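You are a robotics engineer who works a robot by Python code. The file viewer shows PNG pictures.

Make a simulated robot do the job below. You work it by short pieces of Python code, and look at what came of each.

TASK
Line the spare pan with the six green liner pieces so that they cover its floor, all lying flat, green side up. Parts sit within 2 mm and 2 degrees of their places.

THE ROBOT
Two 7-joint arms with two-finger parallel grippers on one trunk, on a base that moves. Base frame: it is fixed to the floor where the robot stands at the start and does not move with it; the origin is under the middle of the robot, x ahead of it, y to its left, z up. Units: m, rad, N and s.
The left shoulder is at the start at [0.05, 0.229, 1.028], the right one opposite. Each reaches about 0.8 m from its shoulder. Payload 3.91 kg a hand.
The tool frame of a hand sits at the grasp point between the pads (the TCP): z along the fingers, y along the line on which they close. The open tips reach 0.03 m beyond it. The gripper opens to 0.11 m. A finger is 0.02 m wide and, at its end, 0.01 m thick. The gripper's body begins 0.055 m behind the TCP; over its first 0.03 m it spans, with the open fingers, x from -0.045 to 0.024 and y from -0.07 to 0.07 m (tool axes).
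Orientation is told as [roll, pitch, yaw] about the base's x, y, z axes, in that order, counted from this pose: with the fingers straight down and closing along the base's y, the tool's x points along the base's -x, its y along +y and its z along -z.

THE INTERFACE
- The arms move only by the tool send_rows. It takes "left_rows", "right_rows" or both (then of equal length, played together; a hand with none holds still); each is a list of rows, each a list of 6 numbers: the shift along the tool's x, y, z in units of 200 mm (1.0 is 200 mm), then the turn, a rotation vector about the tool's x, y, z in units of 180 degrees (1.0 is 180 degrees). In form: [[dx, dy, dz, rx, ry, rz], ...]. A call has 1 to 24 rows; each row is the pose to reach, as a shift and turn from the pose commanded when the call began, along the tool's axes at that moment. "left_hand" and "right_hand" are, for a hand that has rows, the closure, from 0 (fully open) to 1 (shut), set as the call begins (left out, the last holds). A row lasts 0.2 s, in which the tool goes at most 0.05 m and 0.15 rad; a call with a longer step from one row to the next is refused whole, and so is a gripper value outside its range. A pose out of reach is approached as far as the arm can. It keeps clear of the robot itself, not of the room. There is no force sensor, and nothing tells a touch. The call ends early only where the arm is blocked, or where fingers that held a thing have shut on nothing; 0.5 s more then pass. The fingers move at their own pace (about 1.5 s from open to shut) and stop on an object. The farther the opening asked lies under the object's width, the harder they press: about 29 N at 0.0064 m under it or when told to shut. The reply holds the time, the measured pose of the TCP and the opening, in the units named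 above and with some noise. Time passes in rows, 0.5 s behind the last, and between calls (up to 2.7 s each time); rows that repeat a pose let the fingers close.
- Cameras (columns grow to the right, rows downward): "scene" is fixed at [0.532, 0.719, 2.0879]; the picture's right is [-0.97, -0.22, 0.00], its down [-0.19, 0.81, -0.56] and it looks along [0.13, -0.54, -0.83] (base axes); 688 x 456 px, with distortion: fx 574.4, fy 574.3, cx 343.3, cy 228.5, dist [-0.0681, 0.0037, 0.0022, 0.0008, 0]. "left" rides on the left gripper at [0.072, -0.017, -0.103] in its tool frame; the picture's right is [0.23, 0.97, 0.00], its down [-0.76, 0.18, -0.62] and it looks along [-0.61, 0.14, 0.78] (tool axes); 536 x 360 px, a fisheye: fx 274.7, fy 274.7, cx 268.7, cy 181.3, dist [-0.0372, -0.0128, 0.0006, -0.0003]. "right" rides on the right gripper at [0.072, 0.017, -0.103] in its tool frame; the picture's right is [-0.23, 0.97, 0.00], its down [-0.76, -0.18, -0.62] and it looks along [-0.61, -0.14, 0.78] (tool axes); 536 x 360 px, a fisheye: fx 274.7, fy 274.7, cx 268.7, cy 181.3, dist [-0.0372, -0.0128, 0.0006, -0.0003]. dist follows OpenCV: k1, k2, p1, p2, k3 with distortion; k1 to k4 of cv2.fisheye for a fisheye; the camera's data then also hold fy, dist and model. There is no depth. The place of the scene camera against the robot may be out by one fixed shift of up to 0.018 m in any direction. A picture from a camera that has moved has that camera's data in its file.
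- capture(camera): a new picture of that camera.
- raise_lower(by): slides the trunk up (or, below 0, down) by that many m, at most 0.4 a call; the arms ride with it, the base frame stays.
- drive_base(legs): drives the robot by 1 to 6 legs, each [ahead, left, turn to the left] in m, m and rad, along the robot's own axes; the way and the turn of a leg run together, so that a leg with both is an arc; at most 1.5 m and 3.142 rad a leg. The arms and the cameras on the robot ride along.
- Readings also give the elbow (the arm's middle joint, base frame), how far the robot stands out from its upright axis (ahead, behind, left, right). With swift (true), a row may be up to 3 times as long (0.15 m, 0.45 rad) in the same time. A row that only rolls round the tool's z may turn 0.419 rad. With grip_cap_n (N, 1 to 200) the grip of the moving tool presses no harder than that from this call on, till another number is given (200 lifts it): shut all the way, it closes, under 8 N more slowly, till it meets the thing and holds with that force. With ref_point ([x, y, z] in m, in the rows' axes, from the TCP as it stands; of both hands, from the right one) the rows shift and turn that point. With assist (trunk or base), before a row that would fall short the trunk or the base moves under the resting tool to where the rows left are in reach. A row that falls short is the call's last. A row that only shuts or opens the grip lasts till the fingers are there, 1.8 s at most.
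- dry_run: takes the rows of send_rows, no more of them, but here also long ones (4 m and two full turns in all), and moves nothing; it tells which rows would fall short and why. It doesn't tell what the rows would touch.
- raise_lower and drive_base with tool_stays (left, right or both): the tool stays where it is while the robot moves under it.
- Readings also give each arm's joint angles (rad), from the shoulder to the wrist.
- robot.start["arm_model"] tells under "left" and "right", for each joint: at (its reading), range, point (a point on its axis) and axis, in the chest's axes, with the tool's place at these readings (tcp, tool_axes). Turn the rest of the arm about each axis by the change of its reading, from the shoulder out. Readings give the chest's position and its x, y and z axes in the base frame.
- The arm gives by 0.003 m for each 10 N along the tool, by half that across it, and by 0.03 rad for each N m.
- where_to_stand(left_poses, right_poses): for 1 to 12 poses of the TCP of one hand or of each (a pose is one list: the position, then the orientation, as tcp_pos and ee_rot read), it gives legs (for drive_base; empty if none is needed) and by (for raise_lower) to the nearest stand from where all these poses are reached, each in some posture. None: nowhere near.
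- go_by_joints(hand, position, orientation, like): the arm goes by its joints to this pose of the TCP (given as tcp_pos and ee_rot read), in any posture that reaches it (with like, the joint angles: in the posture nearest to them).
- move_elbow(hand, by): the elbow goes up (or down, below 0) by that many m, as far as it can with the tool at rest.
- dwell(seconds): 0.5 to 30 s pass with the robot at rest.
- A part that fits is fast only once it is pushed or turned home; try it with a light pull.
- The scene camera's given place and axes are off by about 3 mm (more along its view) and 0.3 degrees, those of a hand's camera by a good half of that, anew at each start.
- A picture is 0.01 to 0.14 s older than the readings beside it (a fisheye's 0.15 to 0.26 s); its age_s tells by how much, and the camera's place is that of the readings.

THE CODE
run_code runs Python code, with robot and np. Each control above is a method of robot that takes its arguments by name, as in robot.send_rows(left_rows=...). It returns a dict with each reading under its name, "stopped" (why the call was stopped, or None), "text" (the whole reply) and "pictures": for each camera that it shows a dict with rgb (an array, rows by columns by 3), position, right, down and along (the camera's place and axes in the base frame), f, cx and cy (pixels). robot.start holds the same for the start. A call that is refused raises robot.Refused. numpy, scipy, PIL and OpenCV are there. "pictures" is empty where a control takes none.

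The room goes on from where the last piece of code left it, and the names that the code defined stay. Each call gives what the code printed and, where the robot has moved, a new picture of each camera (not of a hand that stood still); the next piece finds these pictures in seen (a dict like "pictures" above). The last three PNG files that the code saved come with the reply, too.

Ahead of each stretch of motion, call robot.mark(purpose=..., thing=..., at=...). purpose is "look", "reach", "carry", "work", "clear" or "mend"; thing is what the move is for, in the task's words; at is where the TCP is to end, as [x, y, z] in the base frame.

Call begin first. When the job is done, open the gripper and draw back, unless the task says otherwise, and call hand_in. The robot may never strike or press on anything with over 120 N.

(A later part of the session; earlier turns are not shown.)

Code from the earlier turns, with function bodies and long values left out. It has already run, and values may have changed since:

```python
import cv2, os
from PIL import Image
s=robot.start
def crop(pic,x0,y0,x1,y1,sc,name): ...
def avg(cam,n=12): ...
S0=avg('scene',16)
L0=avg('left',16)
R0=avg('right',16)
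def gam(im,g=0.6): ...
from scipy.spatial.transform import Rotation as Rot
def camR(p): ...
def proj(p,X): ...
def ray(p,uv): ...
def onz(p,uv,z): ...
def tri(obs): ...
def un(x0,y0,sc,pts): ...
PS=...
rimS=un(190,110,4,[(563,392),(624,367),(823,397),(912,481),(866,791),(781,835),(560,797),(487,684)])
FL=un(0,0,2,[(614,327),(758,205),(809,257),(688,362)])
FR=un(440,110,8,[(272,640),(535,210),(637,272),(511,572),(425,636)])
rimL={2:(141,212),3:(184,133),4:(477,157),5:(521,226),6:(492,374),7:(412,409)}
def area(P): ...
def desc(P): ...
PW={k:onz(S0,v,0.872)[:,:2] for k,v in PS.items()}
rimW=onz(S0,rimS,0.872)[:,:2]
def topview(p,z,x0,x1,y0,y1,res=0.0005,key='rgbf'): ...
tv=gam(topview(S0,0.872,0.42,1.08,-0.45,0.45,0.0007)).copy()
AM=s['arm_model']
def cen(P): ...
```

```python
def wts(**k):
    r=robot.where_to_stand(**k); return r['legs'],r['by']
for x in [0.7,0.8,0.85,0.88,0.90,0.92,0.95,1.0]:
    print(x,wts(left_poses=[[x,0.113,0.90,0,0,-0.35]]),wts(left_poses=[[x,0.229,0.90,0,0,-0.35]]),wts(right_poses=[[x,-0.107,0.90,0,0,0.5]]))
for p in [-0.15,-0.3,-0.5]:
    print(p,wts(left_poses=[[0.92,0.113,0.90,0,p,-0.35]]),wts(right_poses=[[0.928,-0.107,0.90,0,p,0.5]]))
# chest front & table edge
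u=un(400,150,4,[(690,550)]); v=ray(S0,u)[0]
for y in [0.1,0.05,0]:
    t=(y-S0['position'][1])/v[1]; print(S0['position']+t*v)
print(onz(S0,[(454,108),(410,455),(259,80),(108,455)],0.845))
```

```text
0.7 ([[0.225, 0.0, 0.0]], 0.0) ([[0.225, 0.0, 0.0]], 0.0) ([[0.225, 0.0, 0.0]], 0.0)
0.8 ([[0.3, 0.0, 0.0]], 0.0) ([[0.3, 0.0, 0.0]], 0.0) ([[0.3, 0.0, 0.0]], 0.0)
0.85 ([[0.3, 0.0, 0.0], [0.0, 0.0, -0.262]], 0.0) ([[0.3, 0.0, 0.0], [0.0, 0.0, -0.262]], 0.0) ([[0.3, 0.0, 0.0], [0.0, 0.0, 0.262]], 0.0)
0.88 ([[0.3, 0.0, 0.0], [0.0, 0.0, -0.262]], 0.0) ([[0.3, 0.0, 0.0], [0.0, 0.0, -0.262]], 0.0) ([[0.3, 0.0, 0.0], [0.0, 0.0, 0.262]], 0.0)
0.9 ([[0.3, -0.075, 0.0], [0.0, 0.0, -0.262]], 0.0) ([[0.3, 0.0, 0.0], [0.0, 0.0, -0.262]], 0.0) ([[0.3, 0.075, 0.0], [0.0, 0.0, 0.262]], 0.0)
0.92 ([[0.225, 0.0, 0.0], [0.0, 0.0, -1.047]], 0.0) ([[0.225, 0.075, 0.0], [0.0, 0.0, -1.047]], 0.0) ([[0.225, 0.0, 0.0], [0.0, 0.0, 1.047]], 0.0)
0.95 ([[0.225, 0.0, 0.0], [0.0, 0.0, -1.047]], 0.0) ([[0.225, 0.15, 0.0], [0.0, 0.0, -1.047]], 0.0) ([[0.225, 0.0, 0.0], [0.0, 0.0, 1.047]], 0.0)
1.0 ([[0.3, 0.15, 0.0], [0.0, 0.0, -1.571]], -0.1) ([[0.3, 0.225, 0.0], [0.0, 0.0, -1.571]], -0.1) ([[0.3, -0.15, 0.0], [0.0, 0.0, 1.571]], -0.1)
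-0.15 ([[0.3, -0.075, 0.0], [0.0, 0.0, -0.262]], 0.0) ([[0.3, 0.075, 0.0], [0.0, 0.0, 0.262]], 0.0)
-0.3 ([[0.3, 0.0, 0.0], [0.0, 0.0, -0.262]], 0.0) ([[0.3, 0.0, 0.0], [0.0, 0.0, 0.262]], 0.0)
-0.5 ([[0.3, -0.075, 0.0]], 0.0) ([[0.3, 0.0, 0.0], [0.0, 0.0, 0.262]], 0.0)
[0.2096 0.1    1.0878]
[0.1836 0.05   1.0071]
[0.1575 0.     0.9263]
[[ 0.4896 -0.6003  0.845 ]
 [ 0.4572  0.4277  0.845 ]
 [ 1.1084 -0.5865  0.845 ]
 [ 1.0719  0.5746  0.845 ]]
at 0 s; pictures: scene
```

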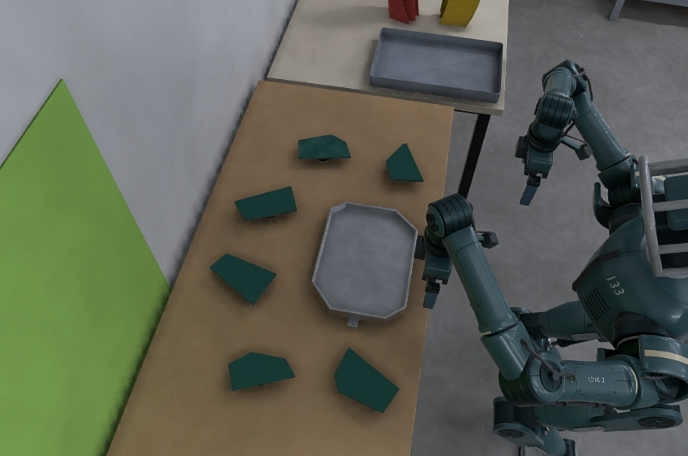

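```python
R_DOWN=np.diag([-1.,1,-1])
def RT(rpy): return Rot.from_euler('xyz',rpy).as_matrix()@R_DOWN
def planeview(p,O,U,V,nu,nv,key='rgbf'):
    i,j=np.meshgrid(np.arange(nv),np.arange(nu),indexing='ij')
    X=O+j.ravel()[:,None]*U+i.ravel()[:,None]*V
    uv=proj(p,X).astype(np.float32)
    return cv2.remap(p[key].astype(np.float32),uv[:,0].reshape(i.shape),uv[:,1].reshape(i.shape),cv2.INTER_CUBIC)
for h,p,n in [('left',L0,'a.png'),('right',R0,'b.png')]:
    T=np.array(s[h+'_tcp_pos']);R=RT(s[h+'_ee_rot']);res=0.00015
    im=gam(planeview(p,T+R@[0.01,-0.09,-0.06],R@[0,res,0],R@[0,0,res],1200,700),0.5).copy()
    for y in np.arange(-0.08,0.09,0.01):
        cv2.line(im,(int((y+.09)/res),0),(int((y+.09)/res),700),(200,200,0),1); cv2.putText(im,'%d'%round(y*1e3),(int((y+.09)/res),15),0,.4,(255,0,0))
    for z in np.arange(-0.05,0.045,0.01):
        cv2.line(im,(0,int((z+.06)/res)),(1200,int((z+.06)/res)),(200,200,0),1); cv2.putText(im,'%d'%round(z*1e3),(0,int((z+.06)/res)),0,.4,(255,0,0))
    Image.fromarray(im).save(n)
for nm,u,y in [('hip',(1030,1085),0.2),('knee',(445,1133),0.2),('hip',(1030,1085),0.25),('knee',(445,1133),0.25)]:
    v=ray(S0,un(400,150,4,[u]))[0];t=(y-S0['position'][1])/v[1]; print(nm,S0['position']+t*v)
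```

```text
hip [-0.1127  0.2     0.7307]
knee [0.1562 0.2    0.4019]
hip [-0.0506  0.25    0.8614]
knee [0.1924 0.25   0.5643]
at 0 s; pictures: a.png, b.png
```

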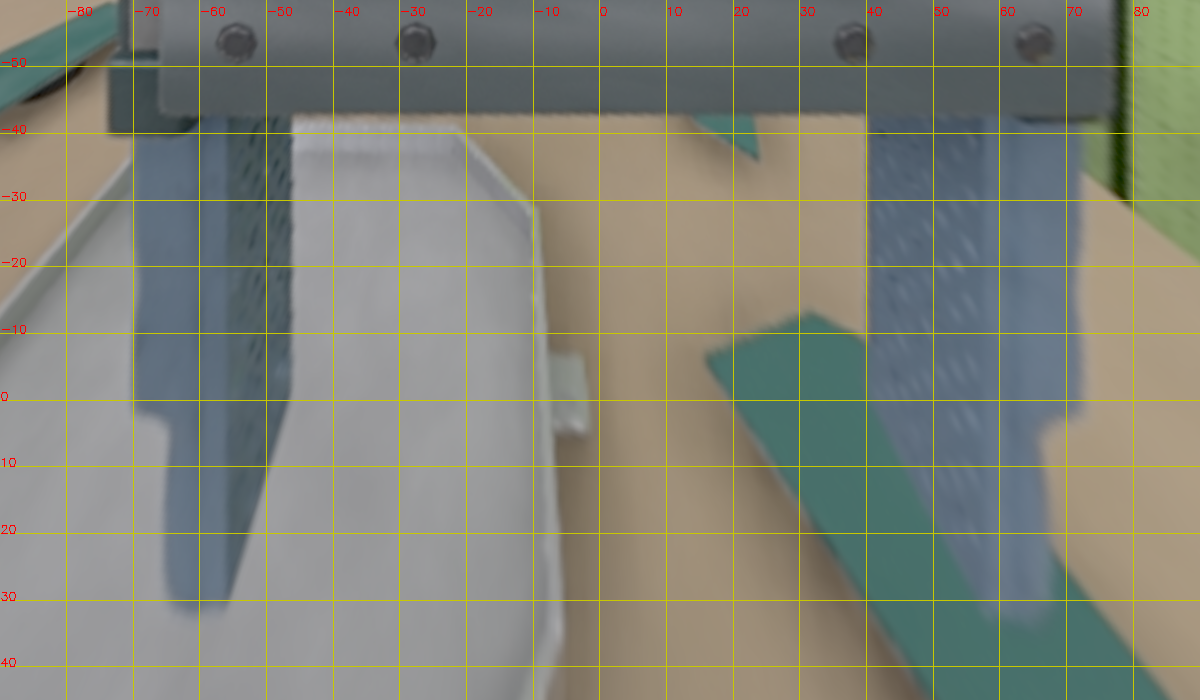

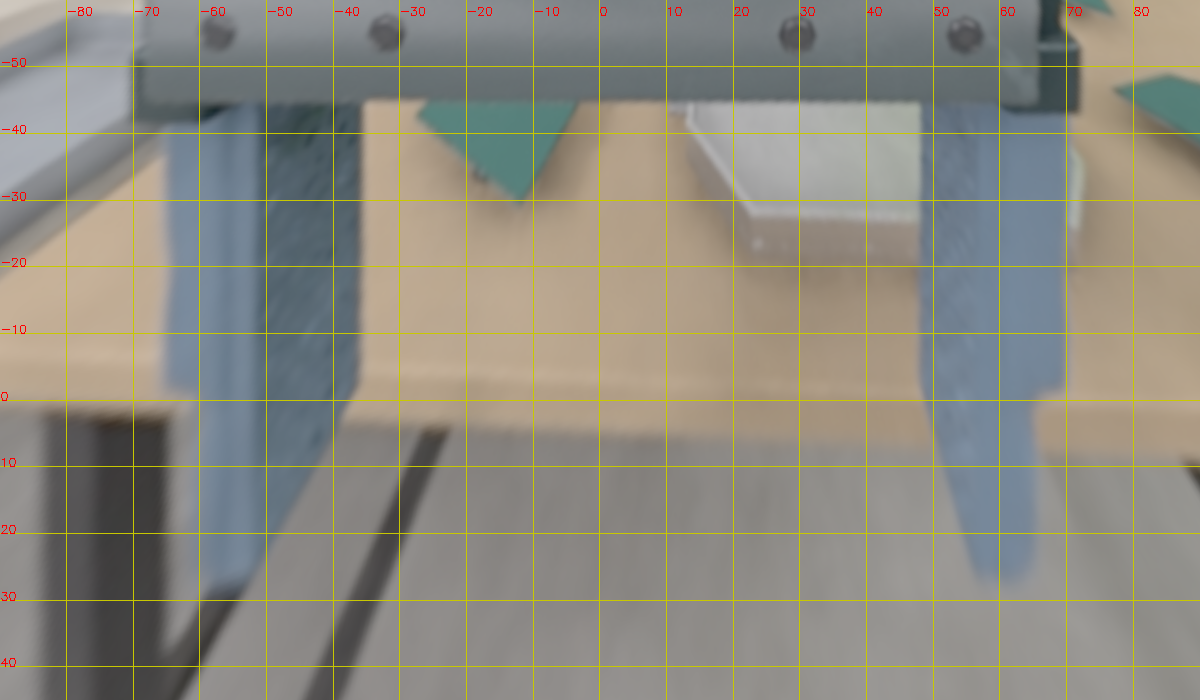

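```python
CMD={h:[np.array(s[h+'_tcp_pos'],float),RT([0,0,0])] for h in ['left','right']}
def Ry(yaw_deg): return RT([0,0,np.radians(yaw_deg)])
def mkrow(h,p,R):
    p0,R0_=CMD[h]
    return list(R0_.T@(np.array(p)-p0)/0.2)+list(Rot.from_matrix(R0_.T@R).as_rotvec()/np.pi)
def dry(h,way,shift=(0,0,0)):
    rows=[mkrow(h,np.array(w[:3])-shift,Ry(w[3])) for w in way]
    try: return robot.dry_run(**{h+'_rows':rows})['text']
    except robot.Refused as e: return 'REF '+str(e)
def rot2(a): c,s_=np.cos(a),np.sin(a); return np.array([[c,-s_],[s_,c]])
def inset(P,d):
    d=np.broadcast_to(d,len(P))
    e=np.roll(P,-1,0)-P; e/=np.linalg.norm(e,axis=1)[:,None]; n=np.stack([-e[:,1],e[:,0]],1)*np.sign(area(P))
    c=(n*P).sum(1)+d
    return np.array([np.linalg.solve(np.array([n[i-1],n[i]]),[c[i-1],c[i]]) for i in range(len(P))])
inn=inset(rimW,0.006)
anch={'A':(1,4,-115),'B':(4,6,68),'E':(1,2,-40.6),'F':(3,0,-75)}
TG={}
for k,(i,j,a) in anch.items(): TG[k]=(PW[k]-PW[k][i])@rot2(np.radians(a)).T+inn[j]
TG['C']=(PW['C']-PW['C'][3])@rot2(np.radians(139.6)).T+TG['E'][3]+[0,0.001]
TG['D']=(PW['D']-PW['D'][1])@rot2(np.radians(-159.2)).T+TG['B'][1]-[0,0.001]
tv=gam(topview(S0,0.872,0.50,0.80,-0.2,0.2,0.0004)).copy()
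for k,v in TG.items():
    pts=np.stack([(0.2-v[:,1])/.0004,(0.8-v[:,0])/.0004],1)
    cv2.polylines(tv,[pts.astype(np.int32)],True,(0,100,0),1,cv2.LINE_AA)
    for i,q in enumerate(pts): cv2.putText(tv,k+str(i),tuple((q*.85+pts.mean(0)*.15).astype(int)),0,0.4,(255,255,0),1)
    print(k,cen(v))
Image.fromarray(tv).save('a.png')
sh=np.array([0.3,0,0])
def seq(k,y0,y1):
    a=cen(PW[k]);b=cen(TG[k])
    return [[*a,0.98,y0],[*a,0.897,y0],[*a,0.95,y0],[*(a+b)/2,0.95,(y0+y1)/2],[*b,0.95,y1],[*b,0.88,y1],[*b,0.95,y1]]
print(dry('right',seq('A',14.4,-100.6)+seq('B',-62,6)+seq('C',-151,-11),sh))
print(dry('right',seq('A',20,-95),sh))
print(dry('right',seq('A',27,-88),sh))
print(dry('left',seq('F',152,77)+seq('E',26,-14)+seq('D',160,1),sh))
```

```text
A [0.5743 0.0736]
B [0.671  0.1006]
E [ 0.6021 -0.1134]
F [ 0.7119 -0.0911]
C [ 0.6096 -0.0401]
D [0.6845 0.023 ]
right hand would fall short: row 15, 16, 17, 18 (row 15: the arm would meet the other arm; short by 0.235 m and 1.937 rad; another posture of the arm reaches the last pose; with assist the robot looks for a place from which the rows are in reach)
every row is in reach
right hand would fall short: row 1, 2, 3 (row 1: joint 6, 7 at its end (1 is at the shoulder); short by 0.024 m and 0.035 rad; another posture of the arm reaches the last pose; with assist the robot looks for a place from which the rows are in reach)
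left hand would fall short: row 12, 13, 14, 15 (row 12: the arm would meet the other arm; short by 0.074 m and 0.105 rad; another posture of the arm reaches the last pose; with assist the robot looks for a place from which the rows are in reach)
at 0 s; pictures: scene, a.png
```

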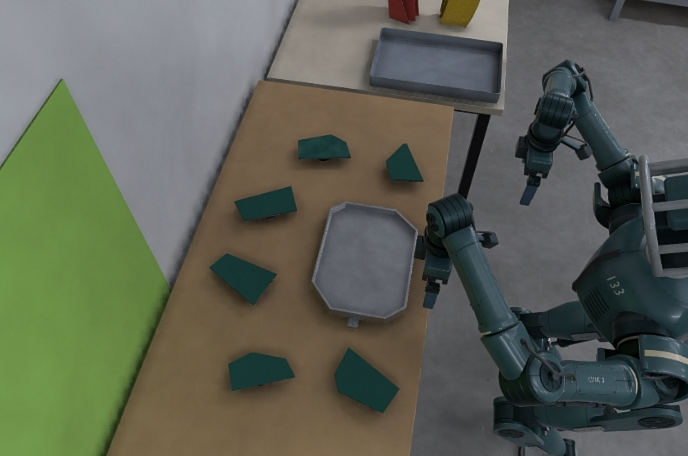

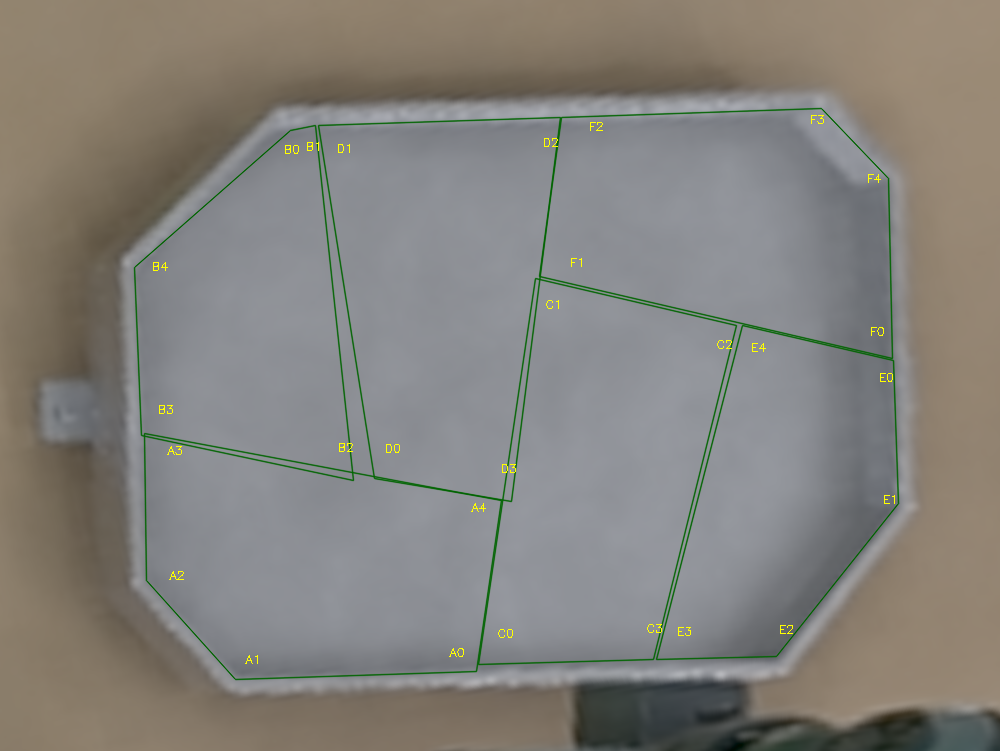

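```python
robot.mark(purpose='reach',thing='green liner pieces',at=[0.787,0.134,1.115])
r=robot.drive_base(legs=[[0.30,0,0]])
print(r['text'])
LOG=[{k:v for k,v in s.items() if k not in('pictures','arm_model')},{k:v for k,v in r.items() if k!='pictures'}]
L1=avg('left',8);R1=avg('right',8)
for h,p in [('left',L1),('right',R1)]:
    R=RT(r[h+'_ee_rot']); print(h,p['position'],R.T@(p['position']-r[h+'_tcp_pos']),p['sdpos'],'\n',R.T@camR(p))
    if h in r['pictures']: print(r['pictures'][h]['position'])
for h,p in [('left',L0),('right',R0)]:
    R=RT(s[h+'_ee_rot']); print(h,R.T@(p['position']-s[h+'_tcp_pos']),'\n',R.T@camR(p))
```

```text
time: 2.4
left_tcp_pos: [0.7893, 0.1325, 1.1148]
left_ee_rot: [0.0, 0.001, -0.002]
left_gripper_width: 0.11
left_joint angles: [2.072, 0.405, -1.459, 1.203, -1.223, 2.011, -2.238]
left_elbow: [0.6114, 0.3316, 1.1756]
right_tcp_pos: [0.6209, -0.1538, 1.1185]
right_ee_rot: [0.002, -0.001, -0.001]
right_gripper_width: 0.11
right_joint angles: [2.154, 0.696, -1.285, 1.866, -0.887, 2.011, -1.745]
right_elbow: [0.5603, -0.4136, 1.1704]
trunk travel left (down, up): [-0.248, 0.255]
robot x, y, heading: [0.303, -0.0012, -0.002]
stands out: [0.535, 0.295, 0.399, 0.479]
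chest position: [0.3032, -0.0012, 1.0273]
chest axes: [[1.0, -0.0014, -0.0001], [0.0014, 1.0, 0.0], [0.0001, 0.0, 1.0]]
left [0.7194 0.1164 1.2179] [ 0.07   -0.0162 -0.103 ] [0. 0. 0.] 
 [[ 0.2278 -0.7604 -0.6081]
 [ 0.9737  0.1782  0.142 ]
 [ 0.0004 -0.6245  0.781 ]]
right [ 0.5491 -0.1371  1.2225] [ 0.0717  0.0168 -0.104 ] [0. 0. 0.] 
 [[-0.2258 -0.7634 -0.6051]
 [ 0.9742 -0.177  -0.1403]
 [-0.     -0.6212  0.7837]]
left [ 0.0718 -0.0155 -0.1025] 
 [[ 0.2291 -0.7605 -0.6076]
 [ 0.9734  0.1789  0.1432]
 [-0.0002 -0.6242  0.7812]]
right [ 0.073   0.0192 -0.1025] 
 [[-0.2303 -0.762  -0.6053]
 [ 0.9731 -0.1792 -0.1447]
 [ 0.0018 -0.6223  0.7828]]
at 2 s; pictures: scene, right, left
```

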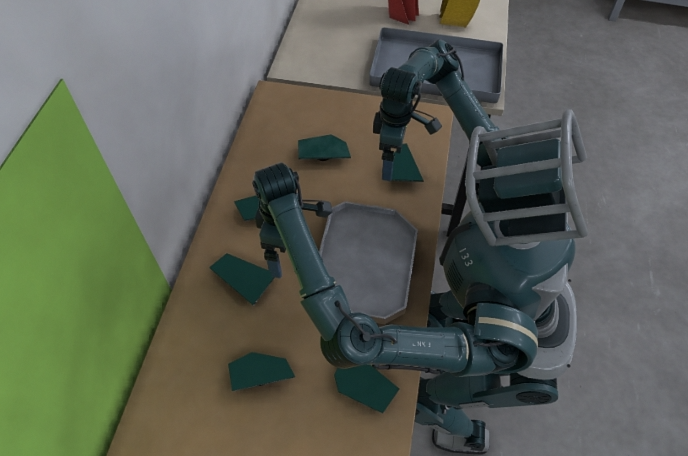

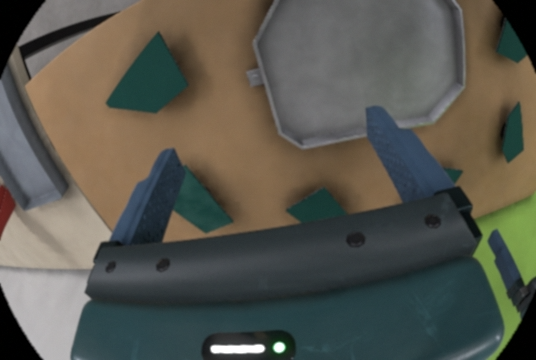

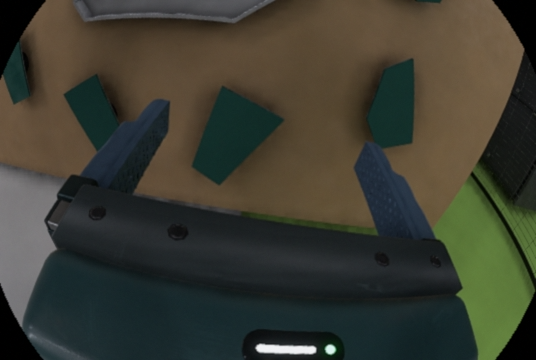

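```python
for a,b in [(L0,R0),(L1,R1)]:
    print(camR(a).T@(b['position']-a['position']),Rot.from_matrix(camR(a).T@camR(b)).as_rotvec())
print(Rot.from_matrix(camR(L1)@camR(L0).T).as_rotvec(),Rot.from_matrix(camR(R1)@camR(R0).T).as_rotvec())
print(L1['reading'].keys())
print(r['left_joint angles'],r['left_ee_rot'])
def FK(h,q):
    m=AM[h]; R=np.eye(3); t=np.zeros(3)
    for i in range(7):
        a=np.array(m['axis'][i]);a/=np.linalg.norm(a);p=np.array(m['point'][i]);Ri=Rot.from_rotvec(a*(q[i]-m['at'][i])).as_matrix()
        t=t+R@(p-Ri@p); R=R@Ri
    return R@np.array(m['tcp'])+t, R@np.array(m['tool_axes']).T
CH=np.array([0.3031,-0.0012,1.028]); CHR=Rot.from_euler('z',-0.0014).as_matrix()
for h in CMD:
    p,R=FK(h,r[h+'_joint angles']); print(h,CHR@p+CH, Rot.from_matrix(CHR@R@R_DOWN.T).as_euler('xyz'))
CMD['left']=[np.array([0.7902,0.1318,1.1146]),RT([0,0,-0.0014])]
CMD['right']=[np.array([0.6203,-0.1549,1.1196]),RT([0,0,-0.0014])]
def dry2(wl,wr):
    try: return robot.dry_run(left_rows=[mkrow('left',w[:3],Ry(w[3])) for w in wl],right_rows=[mkrow('right',w[:3],Ry(w[3])) for w in wr])['text']
    except robot.Refused as e: return 'REF '+str(e)
hA=[0.8335,-0.3304,0.98,14.4]
print(dry2(seq('F',152,77)+seq('E',26,-14)+seq('D',160,1),[hA]*21))
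hE=[0.814,0.331,0.98,26]
print(dry2([hE]*21,seq('A',14.4,-100.6)+seq('B',-62,6)+seq('C',-151,-11)))
```

```text
[-0.2078 -0.1717 -0.1444] [ 0.0008 -0.2883  0.3618]
[-0.2085 -0.1716 -0.1428] [ 0.0022 -0.2825  0.3588]
[-0.0005 -0.0005 -0.0033] [0.0021 0.001  0.0026]
dict_keys(['stopped', 'text', 'taken'])
[2.072, 0.405, -1.459, 1.203, -1.223, 2.011, -2.238] [0.0, 0.001, -0.002]
left [0.7901 0.1319 1.1145] [ 0.0009 -0.0003 -0.0004]
right [ 0.6198 -0.1553  1.1199] [ 0.0002  0.0001 -0.0008]
every row is in reach
every row is in reach
at 2 s; pictures: scene
```

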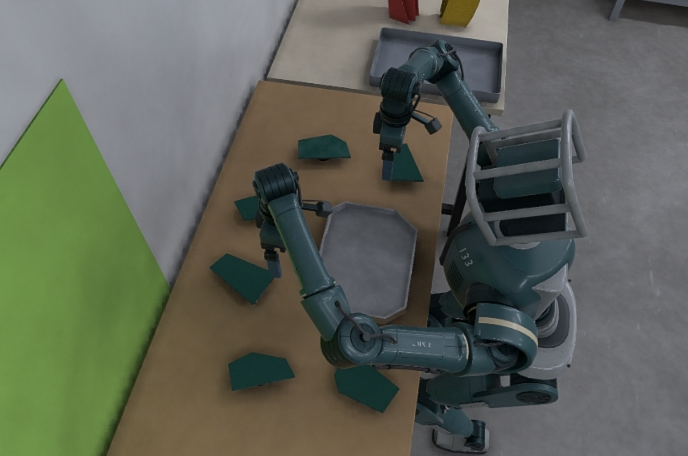

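```python
from scipy.interpolate import PchipInterpolator
CY={'left':np.degrees(-0.0014),'right':np.degrees(-0.0014)}
CT={'left':np.zeros(2),'right':np.zeros(2)}  # small world tilt trims
def cur(h): return np.array([*CMD[h][0],CY[h],*CT[h]])
def W6(w,h): 
    w=list(w); return np.array(w if len(w)==6 else w+[0,0],float)
def Rw(w): return Rot.from_rotvec([w[4],w[5],0]).as_matrix()@Ry(w[3])
def path(h,way,n=None,v=0.04,w=0.145):
    Q=np.array([cur(h)]+[W6(a,h) for a in way])
    cost=lambda D: np.maximum(np.linalg.norm(D[:,:3],axis=1)/v,np.abs(np.radians(D[:,3]))/w)+1e-9
    u=np.r_[0,np.cumsum(cost(np.diff(Q,axis=0)))]
    f=PchipInterpolator(u,Q); uu=np.linspace(0,u[-1],800); D=f(uu); c=np.r_[0,np.cumsum(cost(np.diff(D,axis=0)))]
    if n is None: n=int(np.ceil(c[-1]+1.4))
    sp=np.ones(n)
    if n>=4: sp[0]=0.55; sp[-1]=0.3; sp[-2]=0.75
    elif n>=2: sp[-1]=0.5
    t=np.cumsum(sp)/sp.sum()*c[-1]
    return f(np.interp(t,c,uu))
def go(left=None,right=None,v=0.04,w=0.145,n=None,check=True,**kw):
    global last
    hs={h:x for h,x in [('left',left),('right',right)] if x is not None}
    if n is None: n=max(len(path(h,x,v=v,w=w)) for h,x in hs.items())
    assert n<=24,n
    P={h:path(h,x,n,v=v,w=w) for h,x in hs.items()}
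    rows={h+'_rows':[[float(a) for a in mkrow(h,q[:3],Rw(q))] for q in P[h]] for h in P}
    if check:
        t=robot.dry_run(**rows)['text']
        if 'every row' not in t: raise Exception(t)
    r=robot.send_rows(**rows,**kw)
    for h in P:
        q=P[h][-1]; CMD[h]=[q[:3].copy(),Rw(q)]; CY[h]=q[3]; CT[h]=q[4:].copy()
    last={k:x for k,x in r.items() if k!='pictures'}; last['cmd']={h:cur(h) for h in CMD}; LOG.append(last)
    if r['stopped']: print('STOPPED',r['text']); raise Exception('stopped')
    for h in P: report(h)
    return r
def tool(h,rd=None):
    rd=rd or last
    C=np.array(rd['chest axes']).T; u,_,vt=np.linalg.svd(C); C=u@vt
    p,R=FK(h,rd[h+'_joint angles']); u,_,vt=np.linalg.svd(R); R=u@vt
    return C@p+CH, C@R
def rpy(R): return Rot.from_matrix(R@R_DOWN.T).as_euler('xyz')
def report(h):
    p,R=tool(h); print(h,'t',last['time'],'cmd',cur(h)[:4],'fk-cmd',np.round((p-CMD[h][0])*1e3,1),np.round(Rot.from_matrix(R@CMD[h][1].T).as_rotvec()*1e3,1),'read-fk',np.round((np.array(last[h+'_tcp_pos'])-p)*1e3,1),np.round(Rot.from_matrix(RT(last[h+'_ee_rot'])@R.T).as_rotvec()*1e3,1),'w',last[h+'_gripper_width'],'chest',last['chest position'],'q',last[h+'_joint angles'])
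def strip(P,c,yaw,hw=0.01):
    a=np.radians(yaw); ex=-np.array([np.cos(a),np.sin(a)]); ey=np.array([-np.sin(a),np.cos(a)])
    D=np.concatenate([np.linspace(P[i],P[(i+1)%len(P)],1500) for i in range(len(P))])-c
    m=np.abs(D@ex)<=hw; y=(D@ey)[m]
    return c+ey*(y.max()+y.min())/2, y.max()-y.min()
VW={}
def snap(name,h,n=6):
    q=avg(h,n); q['rd']=last; q['h']=h; VW[name]=q; return q
gF,wF=strip(PW['F'],cen(PW['F']),152); gA,wA=strip(PW['A'],cen(PW['A']),14.4); print(gF,wF,gA,wA)
robot.mark(purpose='reach',thing='green liner piece (far right corner of the pan)',at=[float(gF[0]),float(gF[1]),0.965])
go(left=[[gF[0]+.003,gF[1]-.002,0.965,152]],right=[[*gA,0.965,14.4]])
snap('L2','left');snap('R2','right')
crop(gam(VW['L2']['rgbf']),60,0,480,260,3,'a.png');crop(gam(VW['R2']['rgbf']),60,0,480,260,3,'b.png')
```

```text
[0.5851 0.3083] 0.08653268350596915 [ 0.8347 -0.335 ] 0.08679614700088131
left t 6.7 cmd [  0.5881   0.3063   0.965  152.    ] fk-cmd [ 0.8  2.  -0.1] [-2.6 -2.7  3.6] read-fk [1.3 1.5 0.9] [ 2.  -0.4 -3.5] w 0.11 chest [0.3036, -0.001, 1.0276] q [2.492, 1.41, -2.023, 2.325, -1.152, 1.805, 0.449]
right t 6.7 cmd [ 0.8347 -0.335   0.965  14.4   ] fk-cmd [-0.7  1.1 -1.3] [-1.8  2.3  4.5] read-fk [ 0.7  0.3 -0.5] [ 0.   0.3 -0.8] w 0.11 chest [0.3036, -0.001, 1.0276] q [1.929, 0.84, -1.74, 1.309, -1.367, 1.731, -2.934]
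at 7 s; pictures: scene, right, left, a.png, b.png
```

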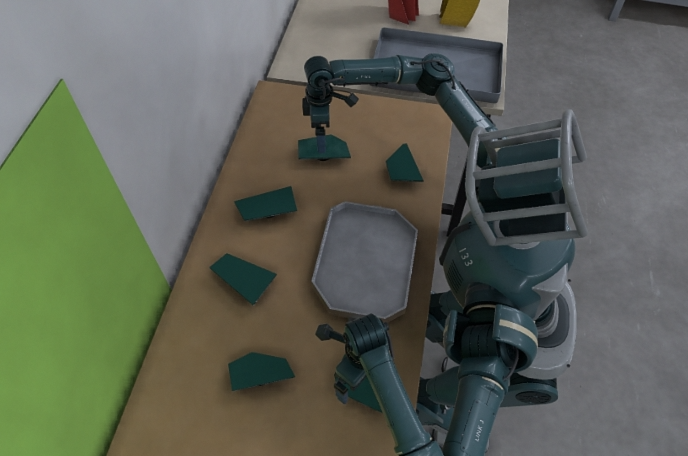

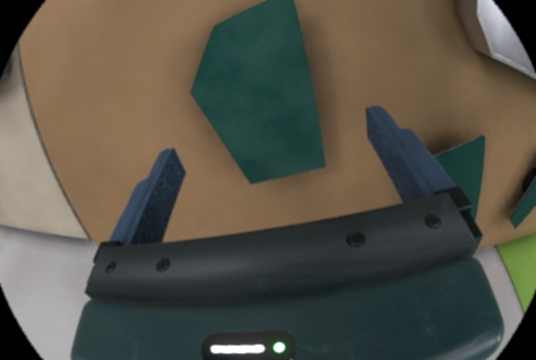

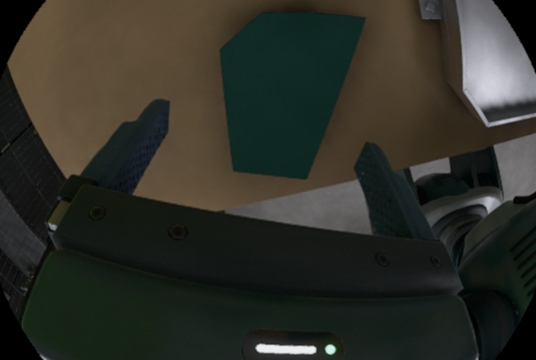

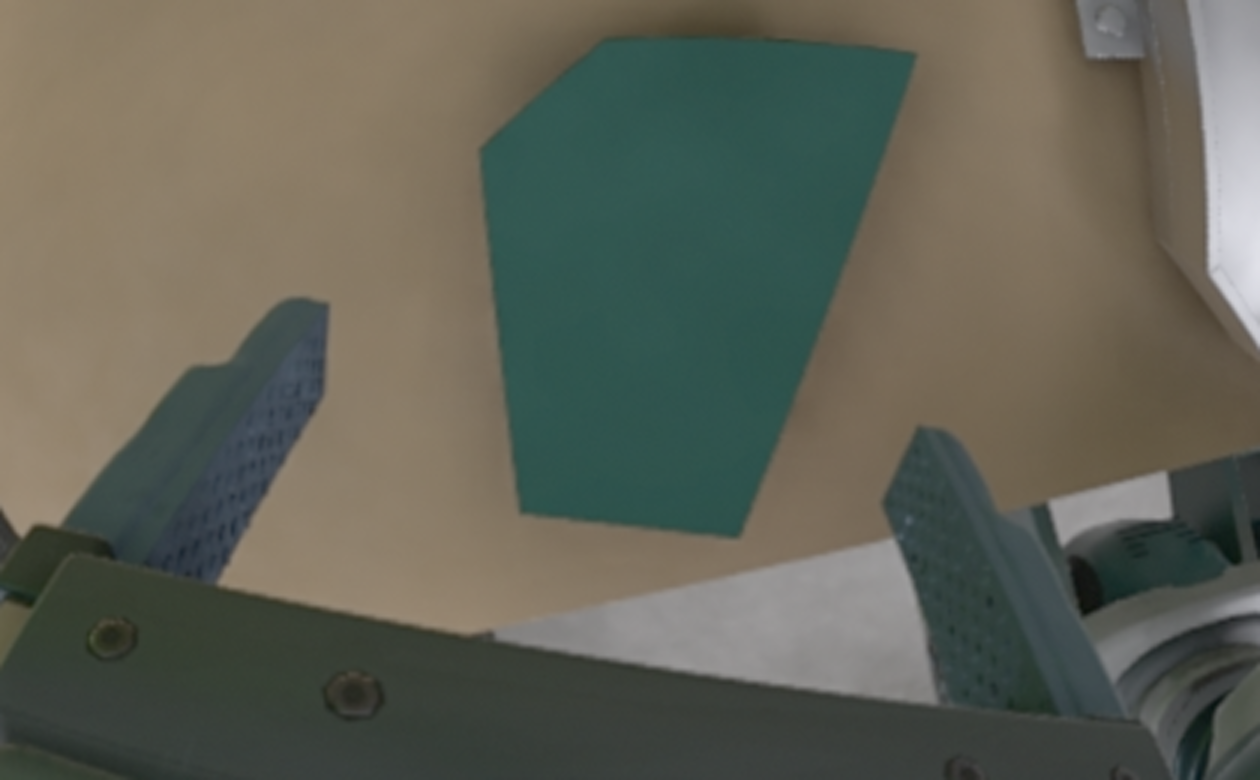

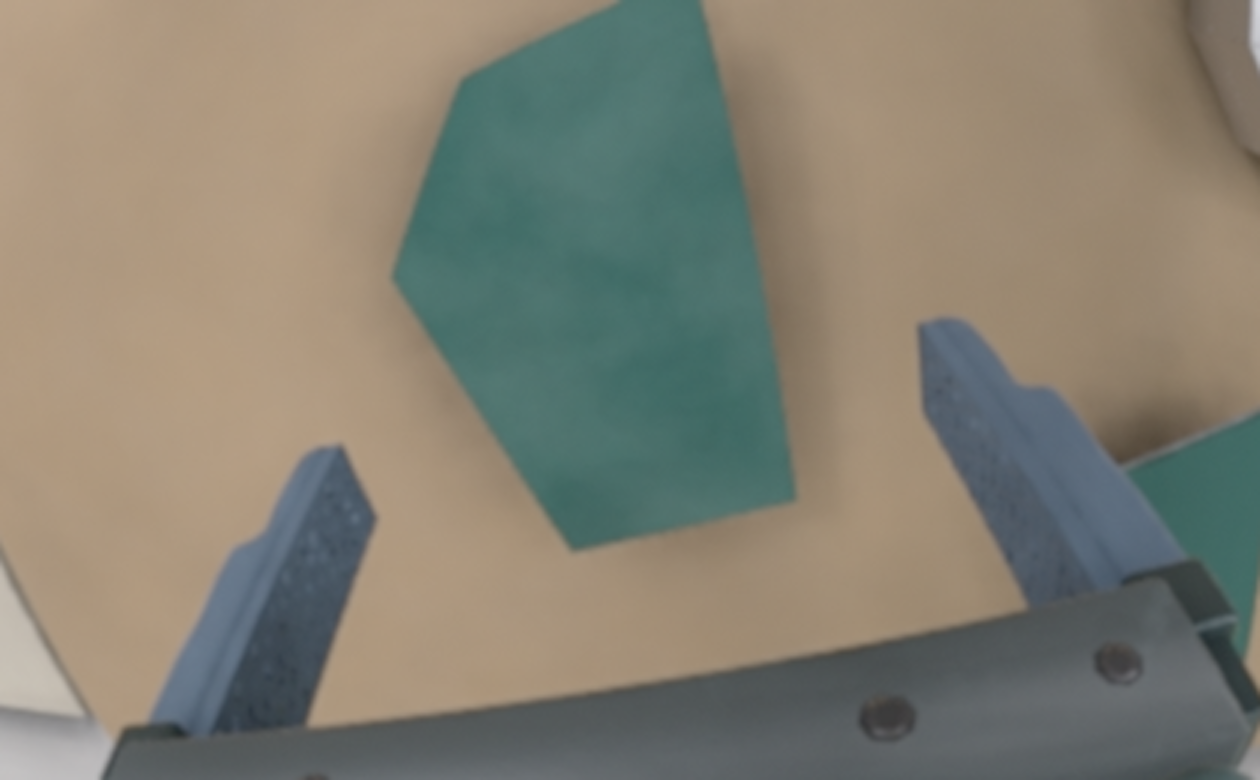

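```python
def cr(im,x0,y0,x1,y1,sc): return cv2.resize(im[y0:y1,x0:x1],None,fx=sc,fy=sc,interpolation=cv2.INTER_CUBIC)
a=cr(gam(VW['R2']['rgbf']),426,120,536,240,8); b=cr(gam(L1['rgbf']),50,60,130,180,8)
Image.fromarray(np.hstack([a,b])).save('a.png')
a=cr(gam(VW['L2']['rgbf'],0.8),410,0,536,140,7); b=cr(gam(VW['R2']['rgbf'],0.8),446,0,536,140,7)
Image.fromarray(np.hstack([a,b])).save('b.png')
Lm=gam(L1['rgbf'],0.5); Rm=gam(VW['R2']['rgbf'],0.7)
Image.fromarray(np.vstack([np.hstack([cr(Lm,135,90,185,140,12),cr(Lm,345,130,395,180,12)]),np.hstack([cr(Rm,150,138,200,188,12),cr(Rm,355,95,405,145,12)])])).save('c.png')
```

```text
at 7 s; pictures: a.png, b.png, c.png
```

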